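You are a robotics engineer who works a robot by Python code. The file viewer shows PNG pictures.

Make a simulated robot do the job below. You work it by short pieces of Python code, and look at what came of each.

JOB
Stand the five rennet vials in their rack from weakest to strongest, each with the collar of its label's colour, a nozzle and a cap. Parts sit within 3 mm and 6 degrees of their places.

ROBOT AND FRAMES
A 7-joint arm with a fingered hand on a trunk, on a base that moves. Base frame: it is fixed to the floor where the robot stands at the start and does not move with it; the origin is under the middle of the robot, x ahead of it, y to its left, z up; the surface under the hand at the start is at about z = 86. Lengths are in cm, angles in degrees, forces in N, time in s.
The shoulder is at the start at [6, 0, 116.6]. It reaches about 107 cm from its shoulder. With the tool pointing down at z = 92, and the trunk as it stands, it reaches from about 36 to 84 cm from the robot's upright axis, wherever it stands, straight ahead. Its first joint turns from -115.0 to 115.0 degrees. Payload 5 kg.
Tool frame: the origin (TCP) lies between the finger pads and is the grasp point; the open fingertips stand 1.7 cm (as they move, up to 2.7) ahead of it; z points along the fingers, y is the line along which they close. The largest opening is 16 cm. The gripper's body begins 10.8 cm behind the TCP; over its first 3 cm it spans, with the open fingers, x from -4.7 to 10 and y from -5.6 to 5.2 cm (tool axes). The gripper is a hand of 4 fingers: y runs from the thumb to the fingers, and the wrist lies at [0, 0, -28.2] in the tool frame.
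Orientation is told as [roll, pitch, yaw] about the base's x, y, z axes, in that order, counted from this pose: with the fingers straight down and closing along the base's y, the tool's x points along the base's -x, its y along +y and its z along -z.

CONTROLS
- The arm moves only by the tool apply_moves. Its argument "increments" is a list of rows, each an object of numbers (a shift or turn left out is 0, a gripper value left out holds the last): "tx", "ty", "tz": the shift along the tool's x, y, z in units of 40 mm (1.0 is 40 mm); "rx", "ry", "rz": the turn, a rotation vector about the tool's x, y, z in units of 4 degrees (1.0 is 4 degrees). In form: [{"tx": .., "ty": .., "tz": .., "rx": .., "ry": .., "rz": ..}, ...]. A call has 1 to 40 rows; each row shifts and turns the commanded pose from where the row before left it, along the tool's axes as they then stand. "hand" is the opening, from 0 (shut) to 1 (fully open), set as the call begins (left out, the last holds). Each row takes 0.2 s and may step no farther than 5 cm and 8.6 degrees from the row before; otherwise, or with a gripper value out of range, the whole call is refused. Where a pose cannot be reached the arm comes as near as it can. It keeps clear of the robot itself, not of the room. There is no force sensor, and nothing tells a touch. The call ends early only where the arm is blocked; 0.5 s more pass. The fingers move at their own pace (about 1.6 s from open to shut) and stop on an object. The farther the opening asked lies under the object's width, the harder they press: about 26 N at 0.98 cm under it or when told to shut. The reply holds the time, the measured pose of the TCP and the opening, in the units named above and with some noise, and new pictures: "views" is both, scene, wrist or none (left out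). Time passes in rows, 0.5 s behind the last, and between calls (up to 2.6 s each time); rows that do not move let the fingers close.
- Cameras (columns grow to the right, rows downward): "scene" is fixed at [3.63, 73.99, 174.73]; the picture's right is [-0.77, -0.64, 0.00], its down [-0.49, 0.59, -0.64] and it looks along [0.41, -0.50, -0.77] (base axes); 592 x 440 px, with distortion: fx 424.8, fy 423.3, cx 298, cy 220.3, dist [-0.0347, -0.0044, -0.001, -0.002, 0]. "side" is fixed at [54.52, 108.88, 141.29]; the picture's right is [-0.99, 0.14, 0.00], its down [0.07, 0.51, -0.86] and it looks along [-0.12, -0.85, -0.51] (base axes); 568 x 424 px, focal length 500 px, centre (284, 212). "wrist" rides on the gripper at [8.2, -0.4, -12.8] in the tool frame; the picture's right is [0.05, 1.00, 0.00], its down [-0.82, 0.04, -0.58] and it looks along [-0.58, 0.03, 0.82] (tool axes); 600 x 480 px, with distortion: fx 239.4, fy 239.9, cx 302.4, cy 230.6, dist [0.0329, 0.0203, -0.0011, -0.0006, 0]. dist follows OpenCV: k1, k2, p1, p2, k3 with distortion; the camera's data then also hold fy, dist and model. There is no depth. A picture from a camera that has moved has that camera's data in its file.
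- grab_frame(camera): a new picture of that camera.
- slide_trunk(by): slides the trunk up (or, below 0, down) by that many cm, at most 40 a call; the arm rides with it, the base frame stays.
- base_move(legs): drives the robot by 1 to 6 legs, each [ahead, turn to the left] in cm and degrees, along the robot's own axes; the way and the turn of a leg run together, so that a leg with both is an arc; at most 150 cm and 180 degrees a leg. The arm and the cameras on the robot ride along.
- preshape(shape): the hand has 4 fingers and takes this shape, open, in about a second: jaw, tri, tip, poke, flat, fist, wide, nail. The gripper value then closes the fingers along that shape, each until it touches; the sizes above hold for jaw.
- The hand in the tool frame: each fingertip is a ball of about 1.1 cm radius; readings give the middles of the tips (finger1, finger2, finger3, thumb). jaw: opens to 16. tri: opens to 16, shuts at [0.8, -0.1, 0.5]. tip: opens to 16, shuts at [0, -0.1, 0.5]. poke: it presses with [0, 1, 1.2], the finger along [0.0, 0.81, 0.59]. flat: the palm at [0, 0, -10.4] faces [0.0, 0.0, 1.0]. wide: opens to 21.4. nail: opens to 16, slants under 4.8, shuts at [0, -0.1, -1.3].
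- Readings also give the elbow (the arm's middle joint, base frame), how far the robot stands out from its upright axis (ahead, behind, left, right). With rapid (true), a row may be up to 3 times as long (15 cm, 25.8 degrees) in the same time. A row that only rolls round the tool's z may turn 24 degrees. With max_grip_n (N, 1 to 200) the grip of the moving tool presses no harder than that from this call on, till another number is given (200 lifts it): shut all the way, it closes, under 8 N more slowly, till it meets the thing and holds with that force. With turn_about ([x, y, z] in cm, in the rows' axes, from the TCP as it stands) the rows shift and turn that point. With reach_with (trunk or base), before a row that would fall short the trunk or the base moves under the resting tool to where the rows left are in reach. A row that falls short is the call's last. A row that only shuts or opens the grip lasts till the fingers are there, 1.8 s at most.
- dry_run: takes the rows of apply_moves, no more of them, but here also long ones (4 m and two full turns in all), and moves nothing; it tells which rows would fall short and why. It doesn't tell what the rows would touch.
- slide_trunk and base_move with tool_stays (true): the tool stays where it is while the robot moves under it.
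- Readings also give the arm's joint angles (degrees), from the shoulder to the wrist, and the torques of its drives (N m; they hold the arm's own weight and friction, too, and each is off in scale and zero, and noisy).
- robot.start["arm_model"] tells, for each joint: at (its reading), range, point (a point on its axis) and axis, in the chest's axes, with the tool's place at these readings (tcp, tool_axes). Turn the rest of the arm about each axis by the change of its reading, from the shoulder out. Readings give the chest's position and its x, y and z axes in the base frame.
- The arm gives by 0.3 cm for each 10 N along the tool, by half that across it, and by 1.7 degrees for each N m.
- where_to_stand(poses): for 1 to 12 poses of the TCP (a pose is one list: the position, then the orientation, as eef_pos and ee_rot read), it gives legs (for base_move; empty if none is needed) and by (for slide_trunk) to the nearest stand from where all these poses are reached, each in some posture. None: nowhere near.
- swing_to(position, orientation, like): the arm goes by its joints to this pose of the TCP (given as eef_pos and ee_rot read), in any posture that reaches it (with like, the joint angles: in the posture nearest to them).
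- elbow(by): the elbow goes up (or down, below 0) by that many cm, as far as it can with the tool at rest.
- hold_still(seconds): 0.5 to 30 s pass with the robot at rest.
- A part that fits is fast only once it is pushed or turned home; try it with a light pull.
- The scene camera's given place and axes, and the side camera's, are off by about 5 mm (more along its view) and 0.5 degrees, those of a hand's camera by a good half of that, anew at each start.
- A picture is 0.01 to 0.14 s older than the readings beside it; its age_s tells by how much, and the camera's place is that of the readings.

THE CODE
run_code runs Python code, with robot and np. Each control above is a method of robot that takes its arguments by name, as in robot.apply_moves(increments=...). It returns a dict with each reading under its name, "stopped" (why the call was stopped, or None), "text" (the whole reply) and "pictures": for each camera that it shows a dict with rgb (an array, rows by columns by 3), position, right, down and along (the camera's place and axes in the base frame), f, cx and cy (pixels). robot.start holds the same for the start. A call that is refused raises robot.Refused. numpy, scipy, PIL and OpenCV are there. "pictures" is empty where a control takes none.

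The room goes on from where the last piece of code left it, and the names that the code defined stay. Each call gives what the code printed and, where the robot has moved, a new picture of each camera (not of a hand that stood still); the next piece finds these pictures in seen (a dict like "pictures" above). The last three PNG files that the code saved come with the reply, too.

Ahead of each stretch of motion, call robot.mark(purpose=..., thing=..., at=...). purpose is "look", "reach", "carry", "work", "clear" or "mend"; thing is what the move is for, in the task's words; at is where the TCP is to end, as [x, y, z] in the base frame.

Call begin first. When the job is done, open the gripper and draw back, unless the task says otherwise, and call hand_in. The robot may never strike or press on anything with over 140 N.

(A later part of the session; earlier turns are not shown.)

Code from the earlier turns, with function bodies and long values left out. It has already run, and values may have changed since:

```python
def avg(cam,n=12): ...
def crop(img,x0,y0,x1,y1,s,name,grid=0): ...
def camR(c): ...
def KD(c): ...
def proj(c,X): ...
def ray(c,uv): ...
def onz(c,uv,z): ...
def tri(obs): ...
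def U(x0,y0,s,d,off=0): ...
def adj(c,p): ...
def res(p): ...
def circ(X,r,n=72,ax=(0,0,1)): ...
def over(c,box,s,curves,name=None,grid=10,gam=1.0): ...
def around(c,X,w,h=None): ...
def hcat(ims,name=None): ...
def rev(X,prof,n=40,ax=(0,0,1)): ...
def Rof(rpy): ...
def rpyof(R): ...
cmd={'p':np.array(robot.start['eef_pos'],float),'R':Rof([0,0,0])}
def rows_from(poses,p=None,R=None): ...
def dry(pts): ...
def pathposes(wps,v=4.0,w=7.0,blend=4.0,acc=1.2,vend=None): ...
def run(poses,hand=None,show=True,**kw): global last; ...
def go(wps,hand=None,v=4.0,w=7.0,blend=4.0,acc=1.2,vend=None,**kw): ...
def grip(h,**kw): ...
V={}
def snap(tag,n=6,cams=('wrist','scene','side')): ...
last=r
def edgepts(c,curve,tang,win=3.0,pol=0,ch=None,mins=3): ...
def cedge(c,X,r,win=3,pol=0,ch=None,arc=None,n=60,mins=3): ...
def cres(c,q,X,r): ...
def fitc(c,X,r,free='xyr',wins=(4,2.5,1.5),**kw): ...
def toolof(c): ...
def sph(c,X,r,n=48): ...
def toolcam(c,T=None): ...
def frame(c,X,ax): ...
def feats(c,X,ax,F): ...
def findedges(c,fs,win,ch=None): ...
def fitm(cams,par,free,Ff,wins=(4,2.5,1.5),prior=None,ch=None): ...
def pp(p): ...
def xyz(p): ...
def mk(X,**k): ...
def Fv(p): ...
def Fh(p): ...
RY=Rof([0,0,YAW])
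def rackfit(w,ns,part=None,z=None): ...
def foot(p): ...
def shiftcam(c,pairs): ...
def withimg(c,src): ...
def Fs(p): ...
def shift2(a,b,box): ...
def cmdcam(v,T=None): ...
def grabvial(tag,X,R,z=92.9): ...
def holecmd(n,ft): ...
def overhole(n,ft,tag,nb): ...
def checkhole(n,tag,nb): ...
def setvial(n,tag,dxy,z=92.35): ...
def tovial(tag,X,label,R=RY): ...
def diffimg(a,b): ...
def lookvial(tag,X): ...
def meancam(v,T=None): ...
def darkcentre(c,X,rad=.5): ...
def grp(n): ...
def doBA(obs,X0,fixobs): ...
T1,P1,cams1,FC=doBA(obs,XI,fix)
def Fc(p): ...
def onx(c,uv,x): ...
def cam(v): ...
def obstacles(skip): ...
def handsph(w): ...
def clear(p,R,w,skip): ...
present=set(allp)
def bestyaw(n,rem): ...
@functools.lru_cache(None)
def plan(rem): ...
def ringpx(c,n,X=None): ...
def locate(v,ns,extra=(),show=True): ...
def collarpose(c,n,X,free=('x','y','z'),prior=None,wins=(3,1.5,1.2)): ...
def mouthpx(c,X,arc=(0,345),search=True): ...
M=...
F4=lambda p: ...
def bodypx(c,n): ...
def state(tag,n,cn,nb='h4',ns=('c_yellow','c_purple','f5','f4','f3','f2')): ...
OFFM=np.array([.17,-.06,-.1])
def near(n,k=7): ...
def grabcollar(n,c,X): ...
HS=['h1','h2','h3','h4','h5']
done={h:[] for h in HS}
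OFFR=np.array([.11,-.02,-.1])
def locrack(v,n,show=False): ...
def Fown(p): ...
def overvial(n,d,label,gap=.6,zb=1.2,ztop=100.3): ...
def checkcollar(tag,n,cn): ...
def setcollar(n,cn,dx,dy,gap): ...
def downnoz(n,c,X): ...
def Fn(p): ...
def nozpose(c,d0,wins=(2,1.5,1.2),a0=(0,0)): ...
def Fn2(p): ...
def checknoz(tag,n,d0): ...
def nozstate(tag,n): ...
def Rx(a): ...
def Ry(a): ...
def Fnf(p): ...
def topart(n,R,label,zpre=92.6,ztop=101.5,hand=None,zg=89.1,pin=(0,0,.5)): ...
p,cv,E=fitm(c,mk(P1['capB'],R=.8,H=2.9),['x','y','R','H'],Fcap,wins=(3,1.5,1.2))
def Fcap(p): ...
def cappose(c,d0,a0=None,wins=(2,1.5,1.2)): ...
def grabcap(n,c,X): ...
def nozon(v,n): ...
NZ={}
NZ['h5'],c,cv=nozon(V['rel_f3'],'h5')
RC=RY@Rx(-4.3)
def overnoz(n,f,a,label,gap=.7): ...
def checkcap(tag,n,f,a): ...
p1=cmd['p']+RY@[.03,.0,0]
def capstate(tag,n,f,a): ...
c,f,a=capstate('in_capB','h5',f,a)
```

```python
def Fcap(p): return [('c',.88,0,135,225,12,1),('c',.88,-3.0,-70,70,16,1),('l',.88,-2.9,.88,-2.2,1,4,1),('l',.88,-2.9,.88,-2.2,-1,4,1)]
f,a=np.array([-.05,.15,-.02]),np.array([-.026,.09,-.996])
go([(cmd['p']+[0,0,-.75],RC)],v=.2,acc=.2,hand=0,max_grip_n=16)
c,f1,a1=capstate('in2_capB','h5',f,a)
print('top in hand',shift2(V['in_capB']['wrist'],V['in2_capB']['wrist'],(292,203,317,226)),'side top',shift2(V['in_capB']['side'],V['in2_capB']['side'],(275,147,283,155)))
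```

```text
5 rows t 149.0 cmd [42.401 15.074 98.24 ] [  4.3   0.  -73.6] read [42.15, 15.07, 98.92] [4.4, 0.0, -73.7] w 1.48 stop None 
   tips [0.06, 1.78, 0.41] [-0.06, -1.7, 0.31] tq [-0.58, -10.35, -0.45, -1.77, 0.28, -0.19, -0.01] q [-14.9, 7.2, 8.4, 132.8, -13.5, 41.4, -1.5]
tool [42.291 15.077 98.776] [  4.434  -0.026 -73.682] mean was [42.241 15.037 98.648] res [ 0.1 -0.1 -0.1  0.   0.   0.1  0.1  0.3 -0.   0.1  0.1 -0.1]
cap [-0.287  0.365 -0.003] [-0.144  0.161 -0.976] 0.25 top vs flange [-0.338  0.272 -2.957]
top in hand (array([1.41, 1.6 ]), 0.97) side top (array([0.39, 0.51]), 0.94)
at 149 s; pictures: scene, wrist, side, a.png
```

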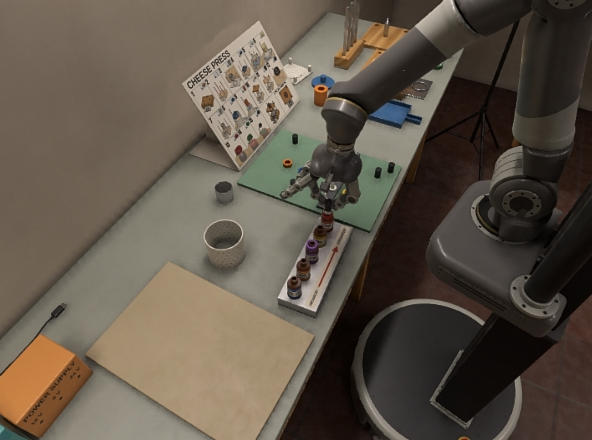

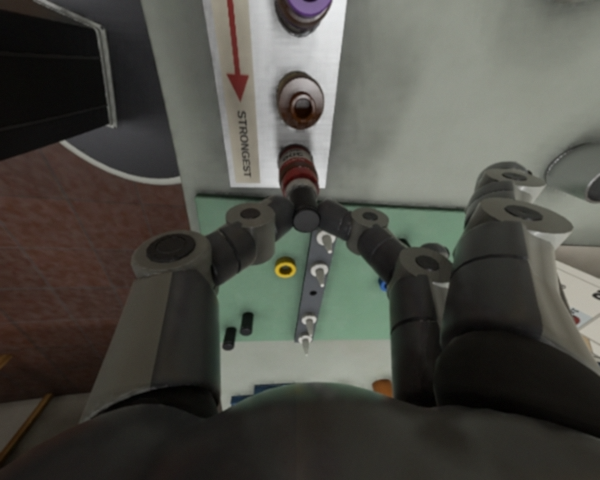

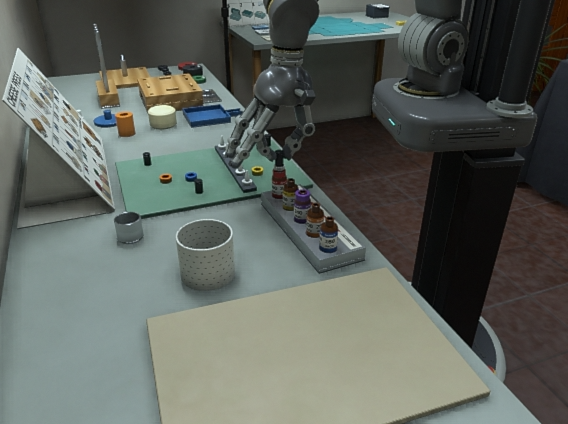

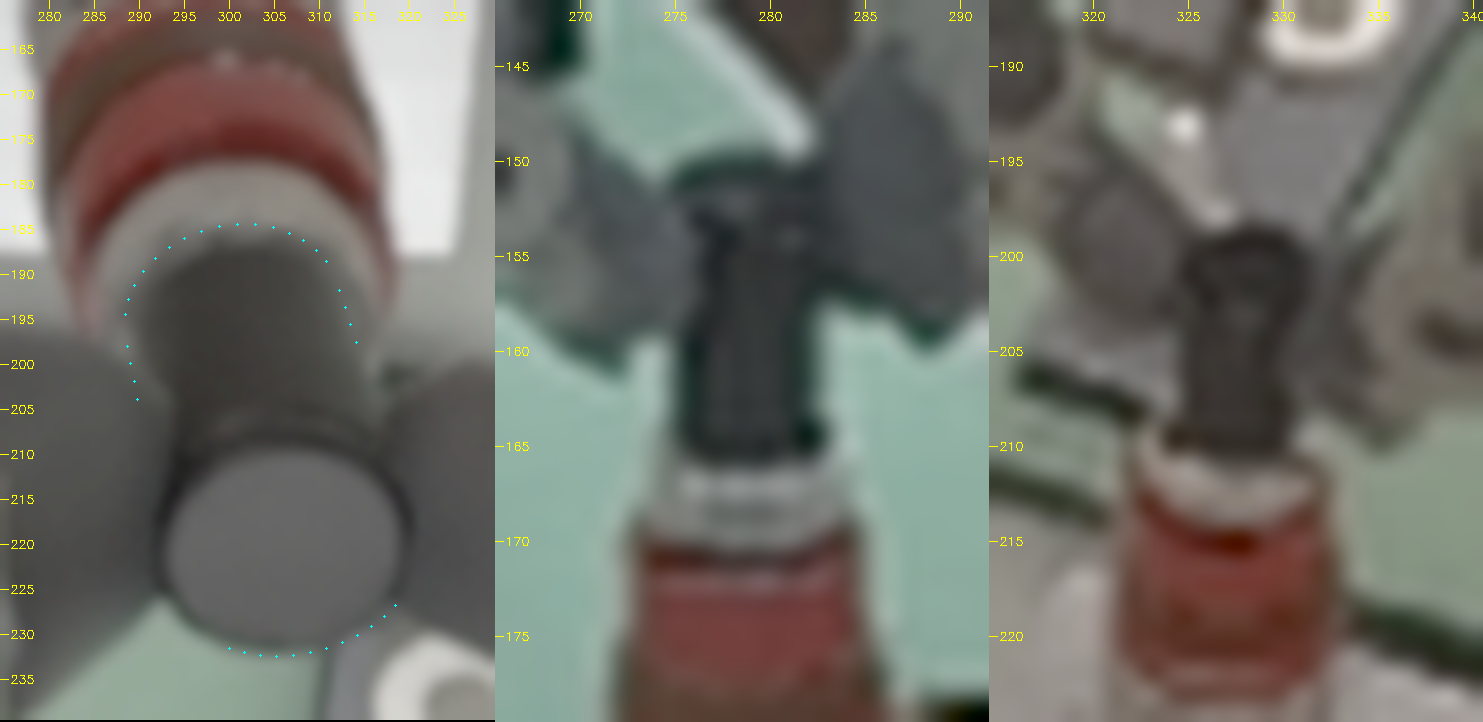

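```python
go([(cmd['p']+RY@[0,-.06,.42],RC)],v=.2,acc=.2,hand=0,max_grip_n=22)
c,f1,a1=capstate('in3_capB','h5',f,a)
print('top in hand',shift2(V['in2_capB']['wrist'],V['in3_capB']['wrist'],(293,205,319,228)),'side top',shift2(V['in2_capB']['side'],V['in3_capB']['side'],(275,147,283,155)))
def vprof(img,x0,x1,y0,y1): return img[y0:y1,x0:x1].astype(float).mean((1,2)).round(0)
for t in('nr_capB','in_capB','in2_capB','in3_capB'): print(t,vprof(V[t]['side']['rgb'],277,281,147,155),vprof(V[t]['side']['rgb'],277,281,163,174))
```

```text
4 rows t 149.8 cmd [42.344 15.057 97.82 ] [  4.3   0.  -73.6] read [42.14, 15.03, 98.78] [4.8, 0.0, -73.7] w 1.61 stop None 
   tips [0.06, 1.78, 0.41] [-0.04, -1.6, 0.22] tq [-1.35, -7.1, -0.31, -0.02, 0.29, -0.19, 0.05] q [-15.0, 7.3, 8.5, 133.0, -13.5, 40.9, -1.2]
tool [42.252 15.125 98.641] [  4.648  -0.023 -73.703] mean was [42.202 15.063 98.43 ] res [ 0.2 -0.2 -0.1  0.  -0.1  0.2  0.1  0.2 -0.1  0.2 -0.  -0. ]
cap [-0.39   0.499  0.008] [-0.147  0.224 -0.964] 0.15 top vs flange [-0.384  0.381 -2.823]
top in hand (array([0.77, 1.11]), 0.99) side top (array([0.06, 0.16]), 0.99)
nr_capB [ 22.  22.  22.  22.  15.  42. 110. 109.] [ 83.  71.  58.  67. 128.  73.  62.  55.  26.  52.  40.]
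in_capB [136. 138.  54.   9.  17.  28.  16.  23.] [19. 18. 14. 36. 82. 69. 65. 53. 24. 50. 39.]
in2_capB [134. 127.  91.  32.  22.  31.  22.  16.] [20. 19. 13. 35. 92. 67. 61. 58. 23. 48. 39.]
in3_capB [131. 125. 106.  38.  15.  23.  23.  15.] [19. 18. 15. 44. 95. 72. 66. 65. 28. 26. 36.]
at 150 s; pictures: scene, wrist, side, a.png
```

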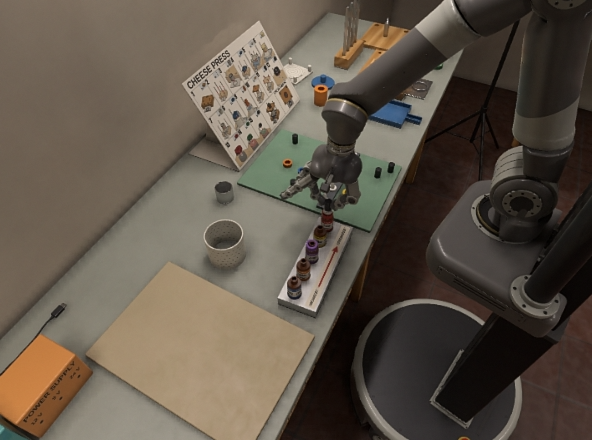

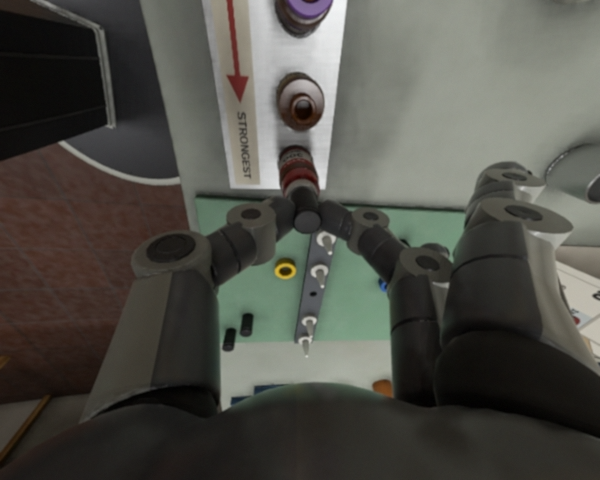

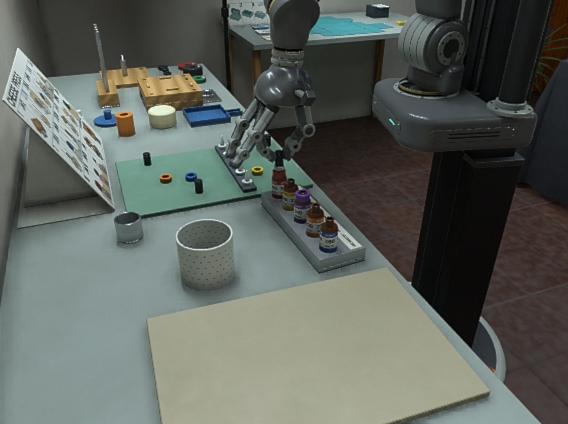

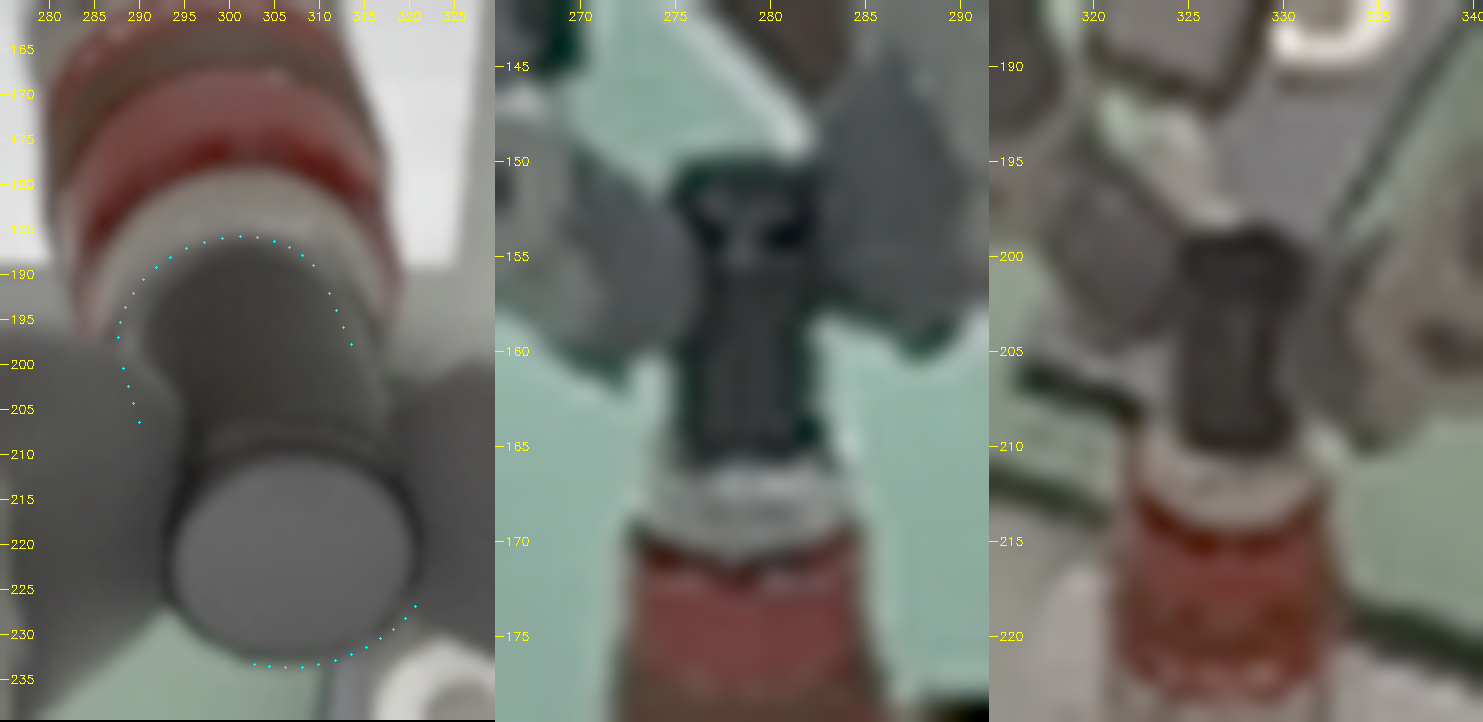

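```python
robot.mark(purpose="work",thing="cap: light pull",at=[42.3,15.1,99.5])
go([(np.r_[cmd['p'][:2]+(RY@[.03,.03,0])[:2],99.4],RC)],v=.5,acc=.3,hand=0,max_grip_n=10)
c,f1,a1=capstate('pull_capB','h5',f,a)
print('vial in side',shift2(V['in3_capB']['side'],V['pull_capB']['side'],(272,181,282,194)),'cap top',shift2(V['in3_capB']['side'],V['pull_capB']['side'],(275,147,283,155)))
for t in('in3_capB','pull_capB'): print(t,vprof(V[t]['side']['rgb'],277,281,145,155),vprof(V[t]['side']['rgb'],277,281,161,174))
```

```text
5 rows t 151.1 cmd [42.364 15.094 99.4  ] [  4.3   0.  -73.6] read [42.21, 15.19, 99.4] [4.3, 0.0, -73.7] w 1.38 stop None 
   tips [0.07, 1.78, 0.61] [0.05, -1.69, 0.44] tq [-0.14, -16.44, -0.57, -5.3, 0.24, -0.36, 0.01] q [-14.8, 6.5, 8.5, 132.4, -13.6, 42.9, -2.3]
tool [42.34  15.057 99.43 ] [  4.316  -0.002 -73.686] mean was [42.282 15.073 99.396] res [ 0.2  0.  -0.1 -0.  -0.1  0.   0.1  0.2 -0.1  0. ]
cap [-0.19   0.248 -0.013] [-0.136  0.082 -0.987] 0.2 top vs flange [-0.273  0.196 -3.611]
vial in side (array([-0.09, -2.  ]), 0.96) cap top (array([-1.78, -2.14]), 0.92)
in3_capB [110. 125. 131. 125. 106.  38.  15.  23.  23.  15.] [19. 19. 19. 18. 15. 44. 95. 72. 66. 65. 28. 26. 36.]
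pull_capB [111. 130.  84.  23.  10.  23.  19.  26.  16.  14.] [19. 19. 14. 30. 81. 76. 72. 60. 27. 44. 38. 36. 37.]
at 151 s; pictures: scene, wrist, side, a.png
```

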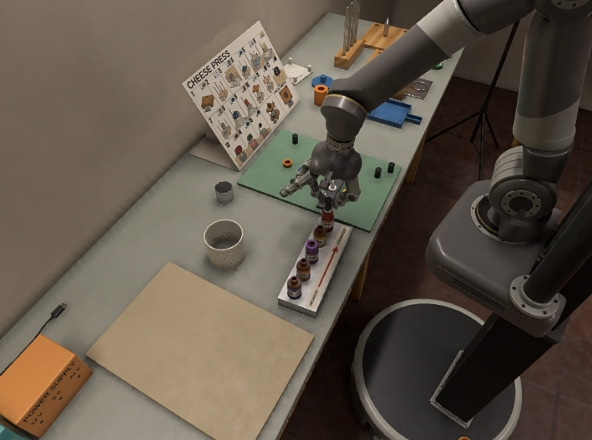

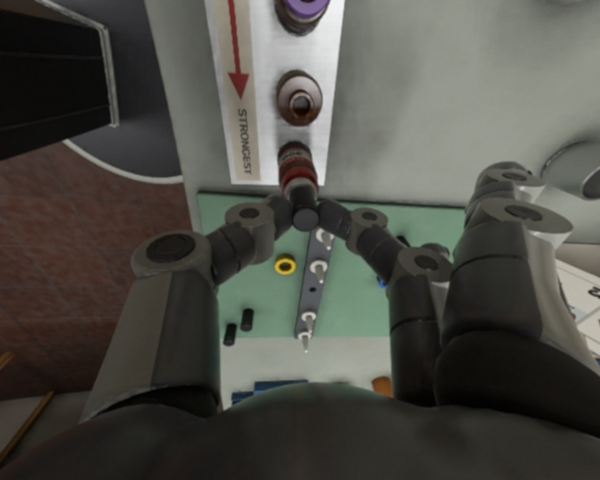

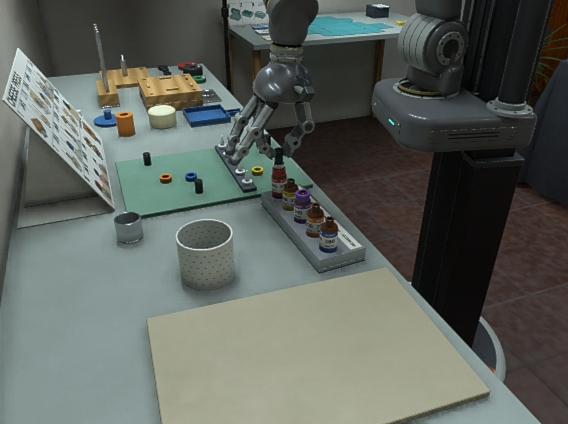

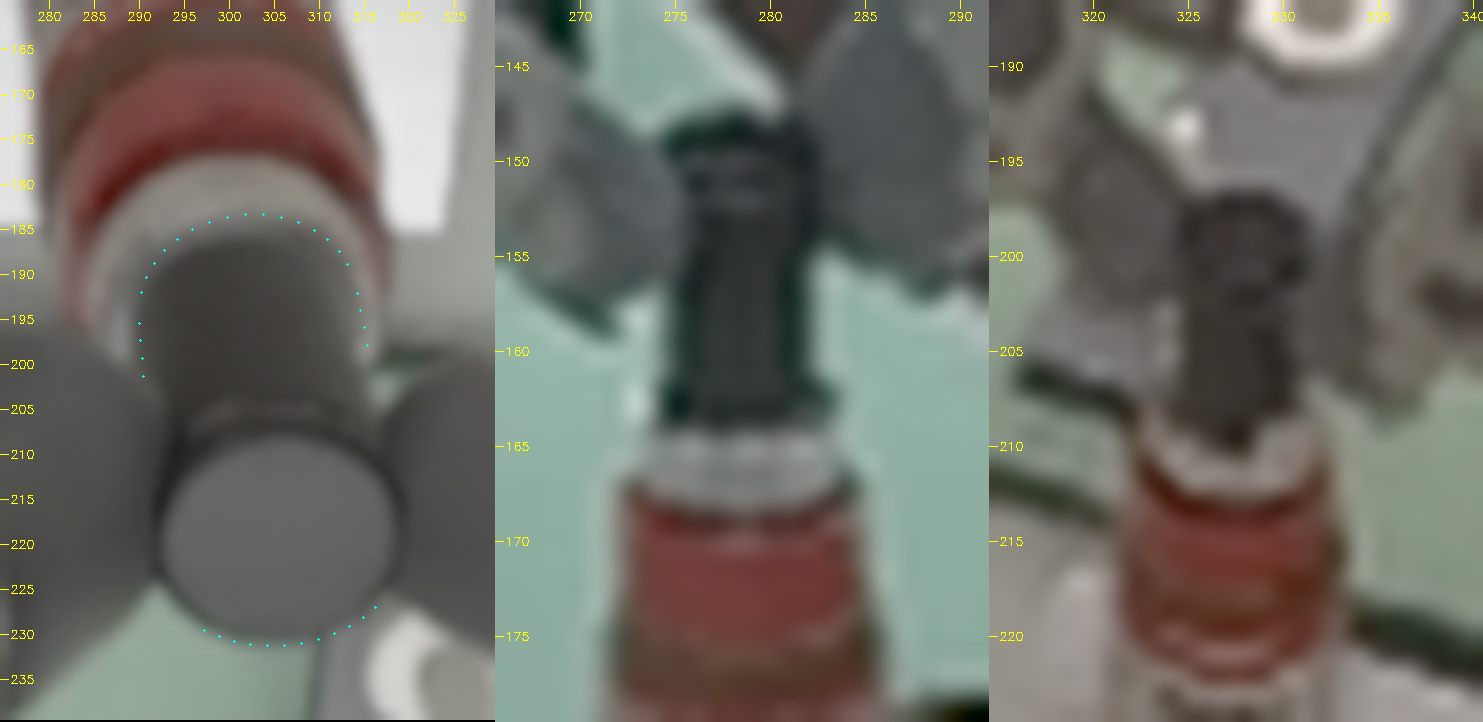

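```python
go([(np.r_[cmd['p'][:2]+(RY@[.04,-.03,0])[:2],98.8],RC)],v=.35,acc=.3)
robot.mark(purpose="clear",thing="cap on the red vial",at=[42.3,15.1,102])
grip(4.2/16); v=snap('rel_capB'); done['h5'].append('cap')
def rackobs(skip=()):
    ob=[]
    for n in HS:
        if n in skip: continue
        ob.append([*M[n][:2],1.6,95.3])
        if 'nozzle' in done[n]: ob+=[[*M[n][:2],1.15,95.9],[*M[n][:2],.9 if 'cap' in done[n] else .5,99.0]]
    return np.array(ob)
def pathclear(ps,w,below=0,skip=(),part=None):
    S=handsph(w)
    if below: S=np.vstack([S,[0,0,below-.9,.9],[0,0,1.2,1.4]])
    ob=np.vstack([rackobs(skip),[o for o in obstacles(part) if o[3]!=99]]); out=[]; pr=(cmd['p'],cmd['R'])
    for p,R in ps:
        for q,Q in(((p+pr[0])/2,R),(p,R)):
            Pw=q+S[:,:3]@Q.T; out.append((np.hypot(np.maximum(np.linalg.norm(Pw[:,None,:2]-ob[None,:,:2],axis=2)-ob[:,2],0),np.maximum(Pw[:,2,None]-ob[:,3],0))-S[:,3,None]).min())
        pr=(p,R)
    return np.array(out)
def safego(wps,w_open,below=0,skip=(),part=None,need=.7,hand=None,**kw):
    ps=pathposes(wps,**kw); cl=pathclear(ps,w_open,below,skip,part); print('clearance',cl[3:-2].min().round(1),cl.round(1)[1::2])
    if cl[5:-2].min()<need: raise RuntimeError('path too tight')
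    return run(ps,hand)
def topart(n,R,label,zpre=92.6,ztop=101.5,hand=None,zg=89.1,pin=(0,0,.5),zup=None):
    X=P1[n]; robot.mark(purpose="reach",thing=label,at=[round(X[0],1),round(X[1],1),zg])
    t=(X-R@np.array(pin))*[1,1,0]+OFFM
    a=np.r_[cmd['p'][:2],zup or max(cmd['p'][2]+5.5,102.5)]; b=t+[0,0,min(ztop,zpre+7)]
    safego([(a,cmd['R']),(b,R),(t+[0,0,zpre],R)],last['width'],part=n,need=.5,blend=[2.5,4],w=8,hand=hand,vend=.8)
    return snap('pre_'+n)
def lookcollar(n,v):
    c=locate(v,near(n)); uv=ringpx(c,n)[0]; X=onz(c,uv,88.44); print(X,'moved',(X-P1[n]).round(2),c['tR'].T@(X-c['tp']))
    over(c,(240,140,365,240),7,rev(X,[(1.4,0),(.85,0)]),'a.png',gam=.7); return c,X
v=topart('c_orange',Rof([0,0,-30]),'orange collar',zpre=92.6)
c,X=lookcollar('c_orange',v)
```

```text
3 rows t 152.1 cmd [42.324 15.124 98.8  ] [  4.3   0.  -73.6] read [42.05, 15.04, 99.01] [4.3, 0.0, -73.8] w 1.37 stop None 
   tips [0.05, 1.75, 0.56] [0.05, -1.69, 0.44] tq [0.18, -15.74, -0.63, -4.48, 0.26, -0.48, -0.01] q [-14.9, 7.0, 8.5, 132.7, -13.5, 42.0, -1.8]
1 rows t 153.5 cmd [42.324 15.124 98.8  ] [  4.3   0.  -73.6] read [42.14, 15.09, 98.93] [4.3, 0.0, -73.8] w 4.18 stop None 
   tips [0.05, 3.2, 0.64] [0.06, -3.3, 0.4] tq [-0.42, -16.68, -0.27, -4.91, 0.22, -0.38, 0.02] q [-14.9, 7.1, 8.5, 132.8, -13.5, 41.8, -1.7]
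clearance 1.0 [1.1 1.5 3.1 3.3 5.  8.2 9.1 7.4 4.8 2.6 1.5 1.  1.  1.  1. ]
15 rows t 156.9 cmd [67.381  1.865 92.5  ] [  0.   0. -30.] read [67.11, 1.68, 92.54] [0.1, -0.1, -30.3] w 4.2 stop None 
   tips [0.05, 3.2, 0.64] [0.06, -3.3, 0.4] tq [-0.09, -33.54, 0.69, -5.34, 0.35, -0.23, 0.02] q [3.3, 41.6, 7.0, 88.7, -21.6, 58.5, -69.6]
   c_orange [-0.634  1.225] 0.13 1.0 [1.373 0.863]
   c_blue [-0.58   1.126] 0.11 1.0 [1.369 0.872]
   f2 [-8.411 -2.38 ] 0.06 0.08 1.336
   c_yellow [0. 0.] nan 0.0 [1.4  0.85]
tool [67.227  1.82  92.441] [  0.1    -0.014 -30.216] mean was [67.263  1.756 92.475] res [ 0.1 -0.3 -0.   0.1]
[67.227  1.908 88.44 ] moved [ 0.02 -0.02  0.  ] [0.046 0.069 4.001]
at 157 s; pictures: scene, wrist, side, a.png
```

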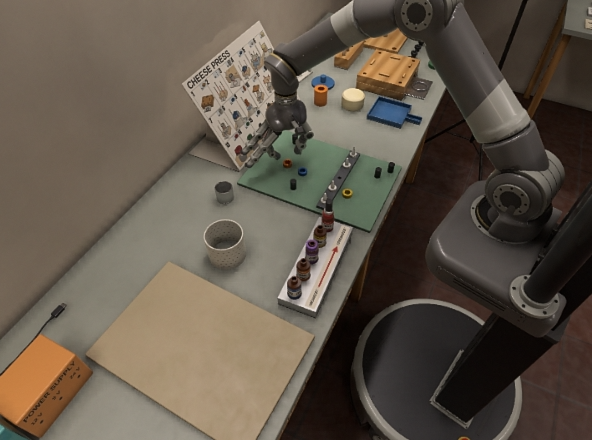

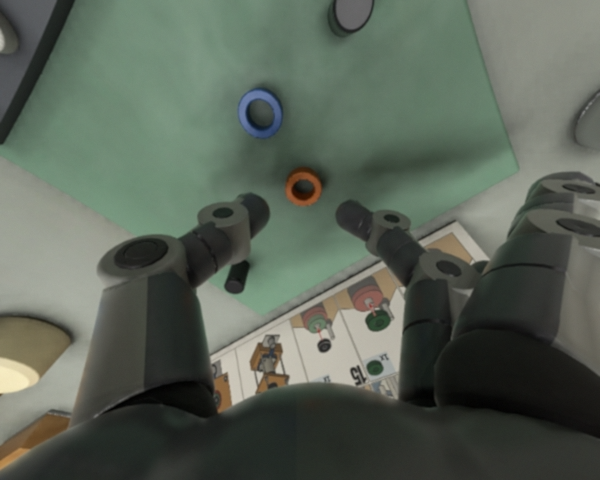

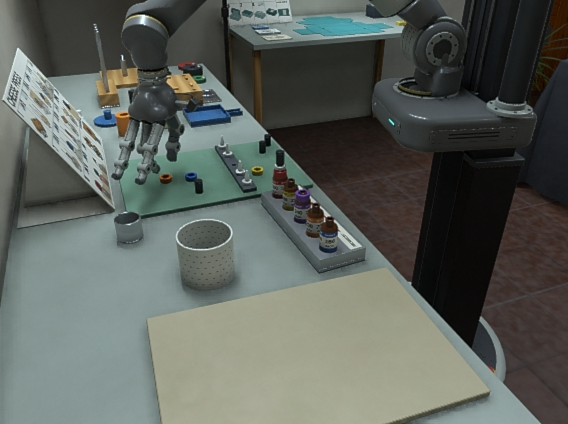

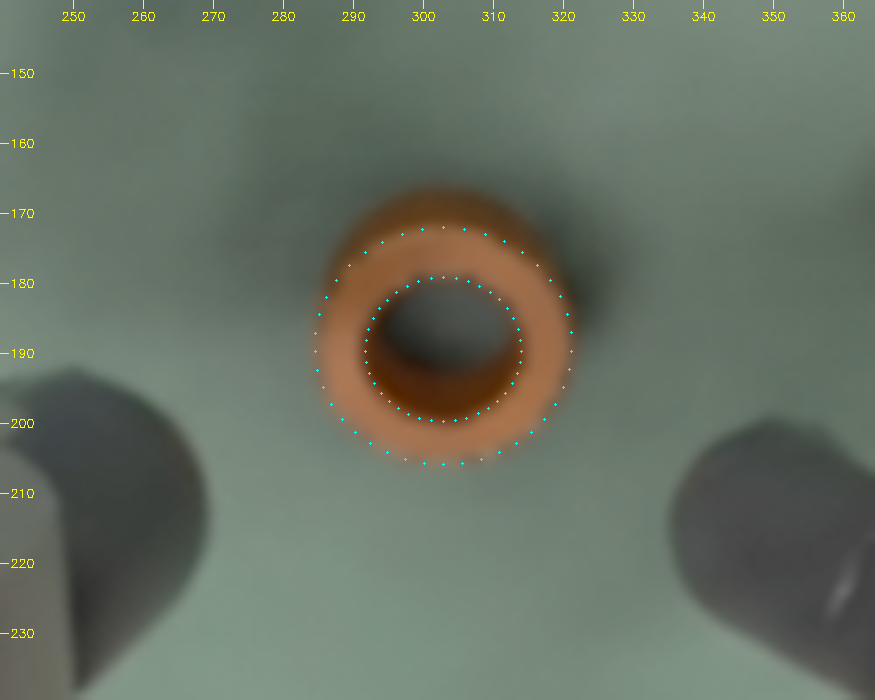

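```python
def overvial(n,d,label,gap=.6,zb=1.2,ztop=100.3,R=None,via=None):
    R=RY if R is None else R
    t=M[n]+[0,0,gap]-R@(d+[0,0,zb])+OFFR
    robot.mark(purpose="carry",thing=label,at=[round(t[0],1),round(t[1],1),round(t[2]-gap-1.2,1)])
    safego([(np.r_[cmd['p'][:2],ztop-1.],cmd['R'])]+(via or [])+[(np.r_[t[:2],max(ztop,t[2]+2.5)],R),(t,R)],last['width'],below=d[2]+zb,skip=(n,),blend=[5]+[5]*len(via or [])+[2.5],w=8,vend=.5)
PIN=np.array([.03,-.02,0])
d=grabcollar('c_orange',c,X)
if d is not None and 2.0<last['width']<2.7 and np.abs(d[:2]).max()<.25:
    present.discard('c_orange')
    overvial('h2',d,"orange collar to the orange vial's neck")
    m,k=checkcollar('nr_c_orange','h2','c_orange')
```

```text
6 rows t 158.5 cmd [67.416  1.956 89.159] [  0.   0. -30.] read [67.08, 1.96, 89.14] [0.1, -0.1, -30.3] w 4.2 stop None 
   tips [0.05, 3.2, 0.64] [0.06, -3.3, 0.4] tq [-0.1, -34.51, 0.71, -5.29, 0.3, -0.22, 0.01] q [3.2, 44.6, 6.9, 88.9, -21.0, 54.6, -67.9]
tool [67.252  1.902 89.071] [  0.101   0.038 -30.203] mean was [67.289  1.938 89.093] res [ 0.  -0.3 -0.1  0.1]
collar in tool [ 0.03  -0.003  0.631]
6 rows t 160.8 cmd [67.416  1.956 89.159] [  0.   0. -30.] read [67.27, 1.87, 89.2] [0.1, -0.1, -30.3] w 2.24 stop None 
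   tips [-0.05, 1.9, 0.59] [-0.02, -2.48, 0.41] tq [-0.17, -33.52, 0.5, -5.38, 0.25, -0.16, 0.0] q [3.2, 44.5, 6.9, 89.0, -21.0, 54.6, -67.9]
tool [67.271  1.898 89.13 ] [  0.104   0.019 -30.202] mean was [67.353  1.91  89.133] res [-0.1 -0.1]
x=67.176 y=1.783 z=88.440 res=0.307 n=55.000 [ 0.024 -0.149  0.69 ]
clearance 1.0 [1.  1.  1.  1.5 3.3 6.1 6.9 8.5 5.9 3.6 3.4 3.3 2.7 2.5 3.  3.1 2.9 2.6 2.5]
19 rows t 164.9 cmd [37.89  30.819 97.64 ] [  0.    0.  -73.6] read [37.63, 30.67, 97.59] [0.1, 0.0, -73.8] w 2.29 stop None 
   tips [-0.05, 1.9, 0.59] [-0.01, -2.37, 0.38] tq [-0.25, -22.02, 0.22, -4.79, 0.25, -0.28, -0.01] q [-35.2, 16.9, 10.0, 121.4, -17.0, 48.8, 19.0]
  body h1 x=36.183 y=35.878 z=95.250 R=1.582 res=0.165 n=40.000
  mouth h3 x=39.192 y=25.598 z=95.250 rb=0.485 res=0.137 n=31.000
  mouth h4 x=40.732 y=20.480 z=95.250 rb=0.452 res=0.152 n=31.000
tool [37.704 30.782 97.614] [  0.064   0.071 -73.78 ] mean was [37.731 30.741 97.594] res [ 0.1 -0.2 -0.2  0.2 -0.   0.1  0.1 -0.  -0.4 -0.   0.2  0. ]
mouth in tool [ 0.054 -0.063  2.364] collar [ 0.02  -0.111  0.69 ] 0.4 diff [0.035 0.048 0.474]
at 165 s; pictures: scene, wrist, side, a.png
```

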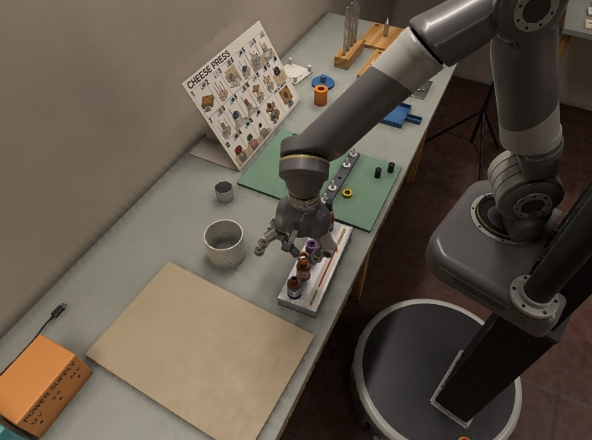

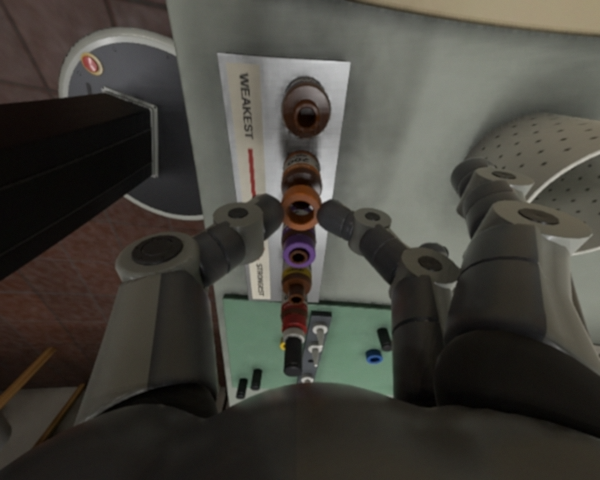

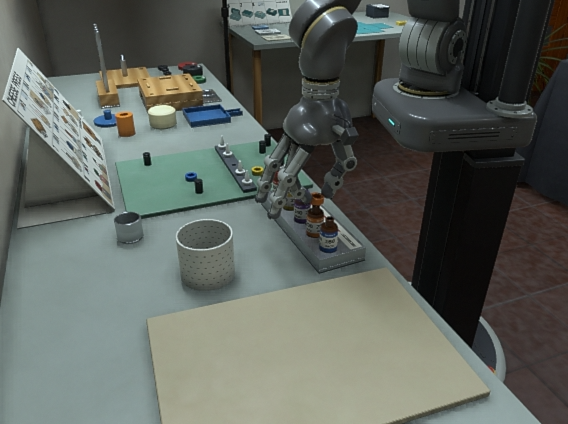

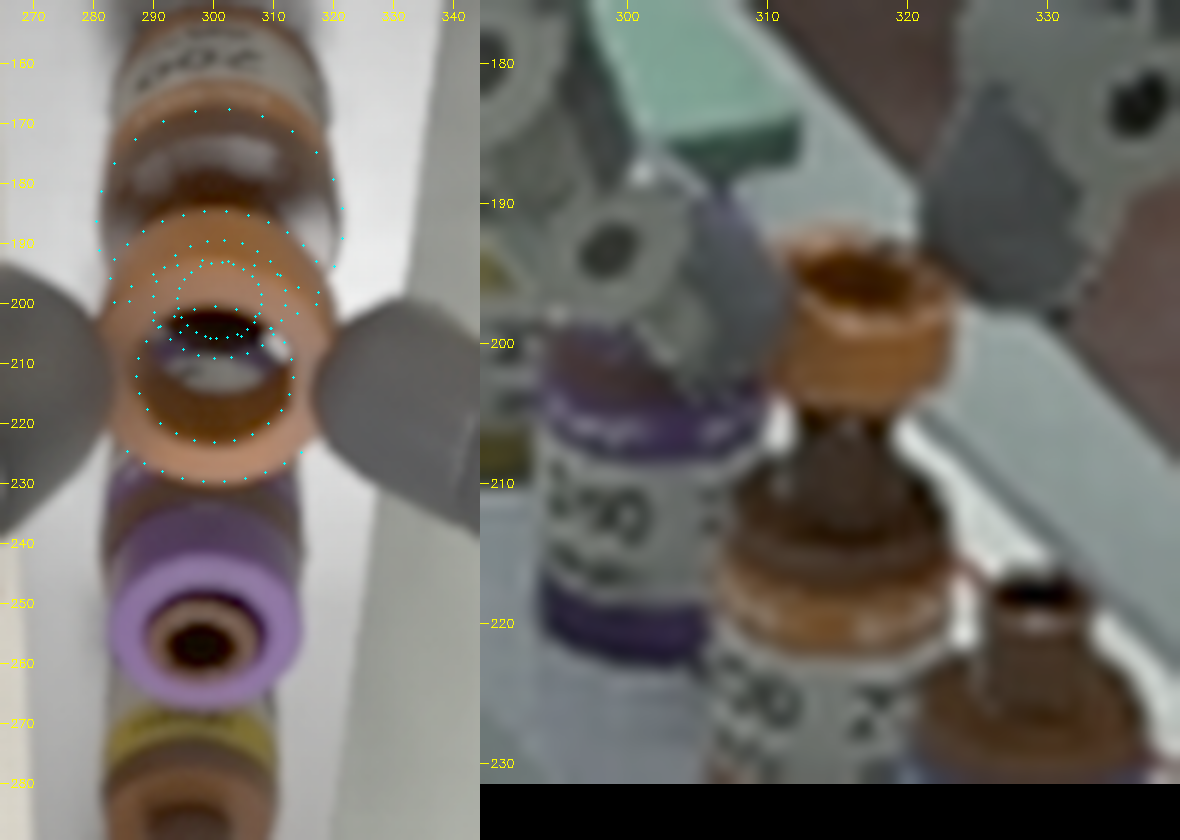

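```python
m,s=setcollar('h2','c_orange',.02,.0,.45)
if m[2]<.5 and np.abs(s[0]).max()<1.6:
    over(V['on_c_orange']['wrist'],(265,150,345,240),8,[],'b.png',gam=.7)
    robot.mark(purpose="clear",thing="orange collar",at=[37.7,30.8,100])
    grip(4.1/16); snap('rel_c_orange'); done['h2']=['collar']
    v=topart('c_blue',RY,'blue collar',zpre=92.6)
    c,X=lookcollar('c_blue',v)
```

```text
7 rows t 166.4 cmd [37.884 30.838 95.59 ] [  0.    0.  -73.6] read [37.66, 30.78, 95.71] [0.1, 0.1, -73.8] w 2.31 stop None 
   tips [0.04, 2.03, 0.56] [-0.04, -2.39, 0.28] tq [-0.46, -19.91, -0.04, -3.82, 0.26, -0.23, 0.06] q [-35.4, 19.1, 9.8, 122.1, -16.7, 45.4, 20.4]
tool [37.729 30.769 95.671] [  0.097   0.126 -73.74 ] mean was [37.706 30.774 95.686] res [ 0.2  0.  -0.2  0.1  0.1 -0.1 -0.1 -0.1  0.1 -0. ]
mouth in tool [ 0.076 -0.081  0.421] collar shift (array([0.15, 0.46]), 0.96)
1 rows t 167.9 cmd [37.884 30.838 95.59 ] [  0.    0.  -73.6] read [37.63, 30.75, 95.49] [0.1, 0.1, -73.8] w 4.13 stop None 
   tips [-0.03, 3.09, 0.54] [-0.04, -3.32, 0.39] tq [-0.53, -22.29, -0.03, -4.86, 0.18, -0.15, -0.02] q [-35.5, 19.2, 9.7, 122.1, -16.7, 45.2, 20.6]
clearance 1.4 [0.3 1.4 4.  5.5 5.  4.6 2.2 2.2 4.6 7.6 8.  6.3 5.  4.6 4.6 4.6 4.6]
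17 rows t 171.8 cmd [61.567  1.742 92.5  ] [  0.    0.  -73.6] read [61.36, 1.74, 92.52] [-0.1, 0.0, -73.7] w 4.13 stop None 
   tips [-0.03, 3.09, 0.54] [-0.04, -3.32, 0.39] tq [-1.18, -30.6, -0.62, -5.37, 0.18, -0.1, 0.04] q [-3.2, 34.6, -1.9, 101.2, -12.0, 51.6, -29.3]
   c_blue [ 0.83  -0.304] 0.11 1.0 [1.364 0.873]
   f4 [0.579 0.74 ] 0.08 0.87 1.142
   f2 [14.881 -2.296] 0.19 0.1 2.379
   f5 [0.805 1.621] 0.04 0.43 1.161
   c_yellow [1.645 1.341] 0.09 1.0 [1.382 0.85 ]
tool [61.444  1.719 92.505] [ -0.042   0.029 -73.725] mean was [61.493  1.702 92.489] res [-0.3  0.6  0.5  0.  -0.2 -0.5]
[61.401  1.859 88.44 ] moved [0.   0.06 0.  ] [0.144 0.002 4.065]
at 172 s; pictures: scene, wrist, side, b.png, a.png
```

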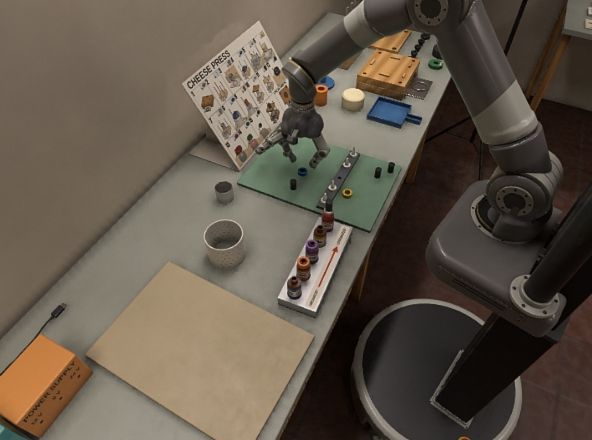

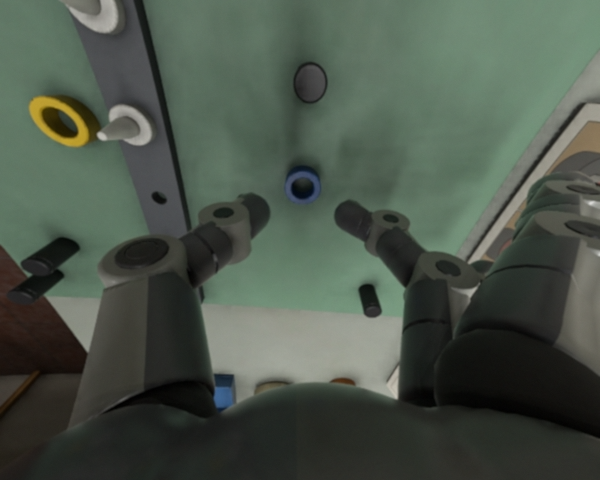

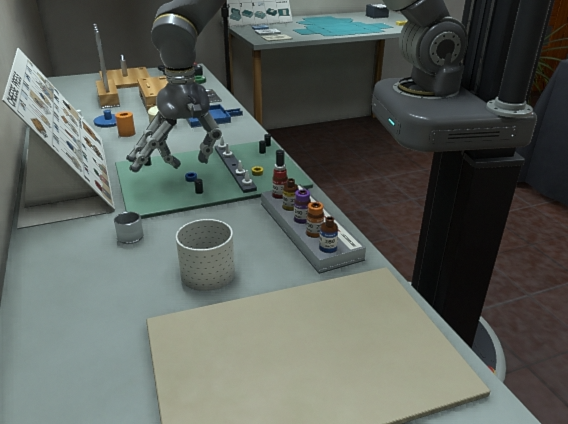

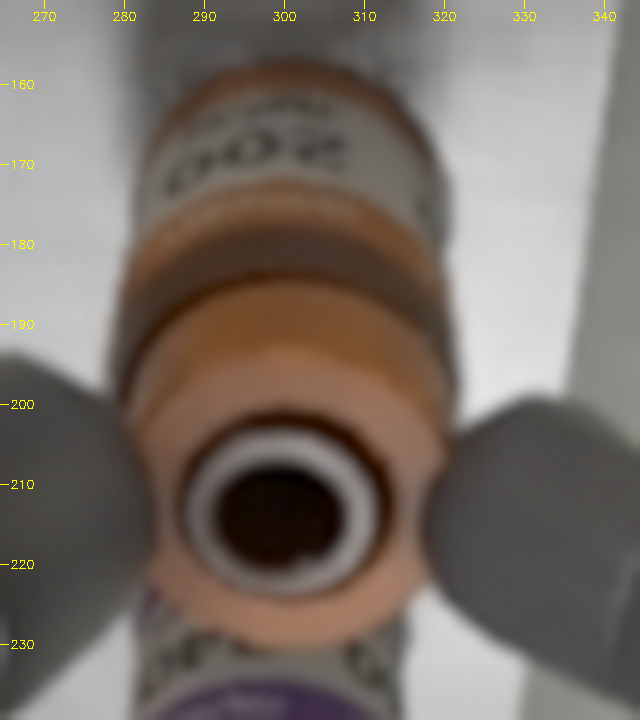

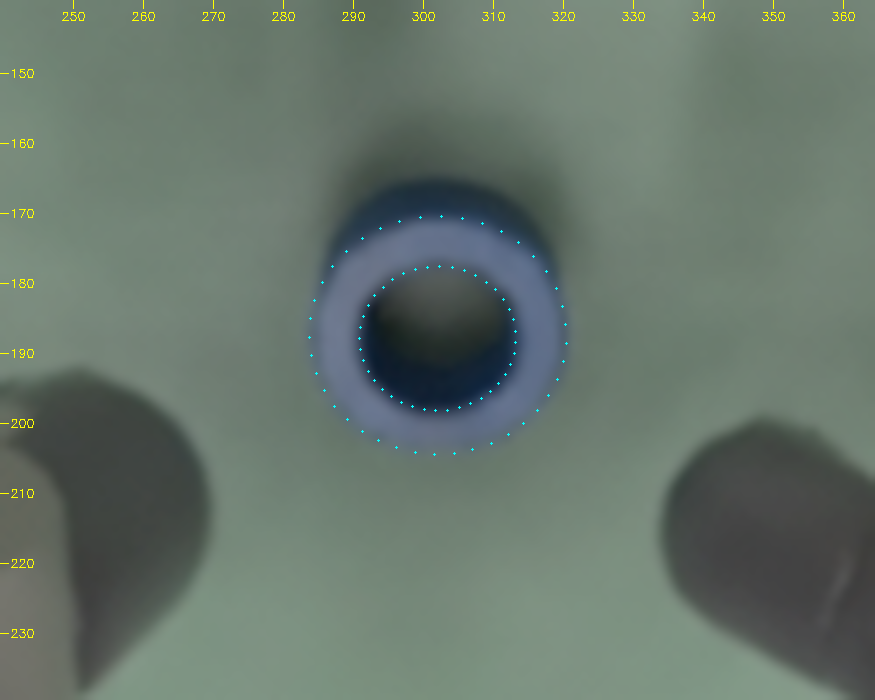

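```python
d=grabcollar('c_blue',c,X)
if d is not None and 2.0<last['width']<2.7 and np.abs(d[:2]).max()<.25:
    present.discard('c_blue')
    overvial('h1',d,"blue collar to the blue vial's neck")
    m,k=checkcollar('nr_c_blue','h1','c_blue')
```

```text
6 rows t 173.3 cmd [61.553  1.859 89.095] [  0.    0.  -73.6] read [61.42, 1.75, 88.99] [-0.1, 0.0, -73.7] w 4.13 stop None 
   tips [-0.03, 3.09, 0.54] [-0.04, -3.32, 0.39] tq [-0.63, -31.14, -0.92, -4.66, 0.28, -0.31, 0.03] q [-3.2, 38.0, -1.7, 101.6, -10.7, 47.1, -27.9]
tool [61.38   1.852 88.978] [ -0.024   0.055 -73.73 ] mean was [61.425  1.813 88.999] res [-0.2  0.4  0.1 -0.5]
collar in tool [-0.018  0.015  0.538]
6 rows t 175.8 cmd [61.553  1.859 89.095] [  0.    0.  -73.6] read [61.41, 1.75, 89.01] [-0.1, 0.0, -73.7] w 2.36 stop None 
   tips [-0.01, 1.98, 0.55] [0.03, -2.43, 0.41] tq [-0.56, -30.54, -0.81, -4.88, 0.22, -0.2, 0.01] q [-3.2, 38.0, -1.7, 101.7, -10.7, 47.0, -27.8]
tool [61.397  1.884 88.995] [ -0.028   0.061 -73.709] mean was [61.42   1.814 89.009] res [-0.  -0.1]
x=61.299 y=1.815 z=88.440 res=0.341 n=56.000 [-0.04  -0.113  0.555]
clearance 2.3 [4.6 4.6 4.6 5.1 6.6 7.1 6.7 4.  2.7 3.5 3.4 2.9 2.5 2.3 2.7 3.1 2.8 2.5 2.4]
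19 rows t 180.0 cmd [36.367 35.98  97.505] [  0.    0.  -73.6] read [36.1, 36.04, 97.45] [-0.1, 0.0, -73.7] w 2.3 stop None 
   tips [-0.01, 1.98, 0.55] [0.03, -2.43, 0.41] tq [-0.06, -24.19, 0.16, -4.96, 0.24, -0.27, -0.01] q [-42.1, 20.5, 9.3, 116.4, -18.0, 50.7, 24.5]
  mouth h2 x=37.705 y=30.730 z=95.250 rb=0.505 res=0.062 n=22.000
  mouth h3 x=39.295 y=25.493 z=95.250 rb=0.487 res=0.109 n=30.000
tool [36.116 36.028 97.402] [ -0.059   0.034 -73.642] mean was [36.182 36.01  97.442] res [-0.4 -0.4  2.   1.  -0.  -0.2 -0.1 -0. ]
mouth in tool [-0.108  0.017  2.152] collar [-0.026 -0.094  0.555] 0.26 diff [-0.081  0.111  0.397]
at 180 s; pictures: scene, wrist, side, a.png
```

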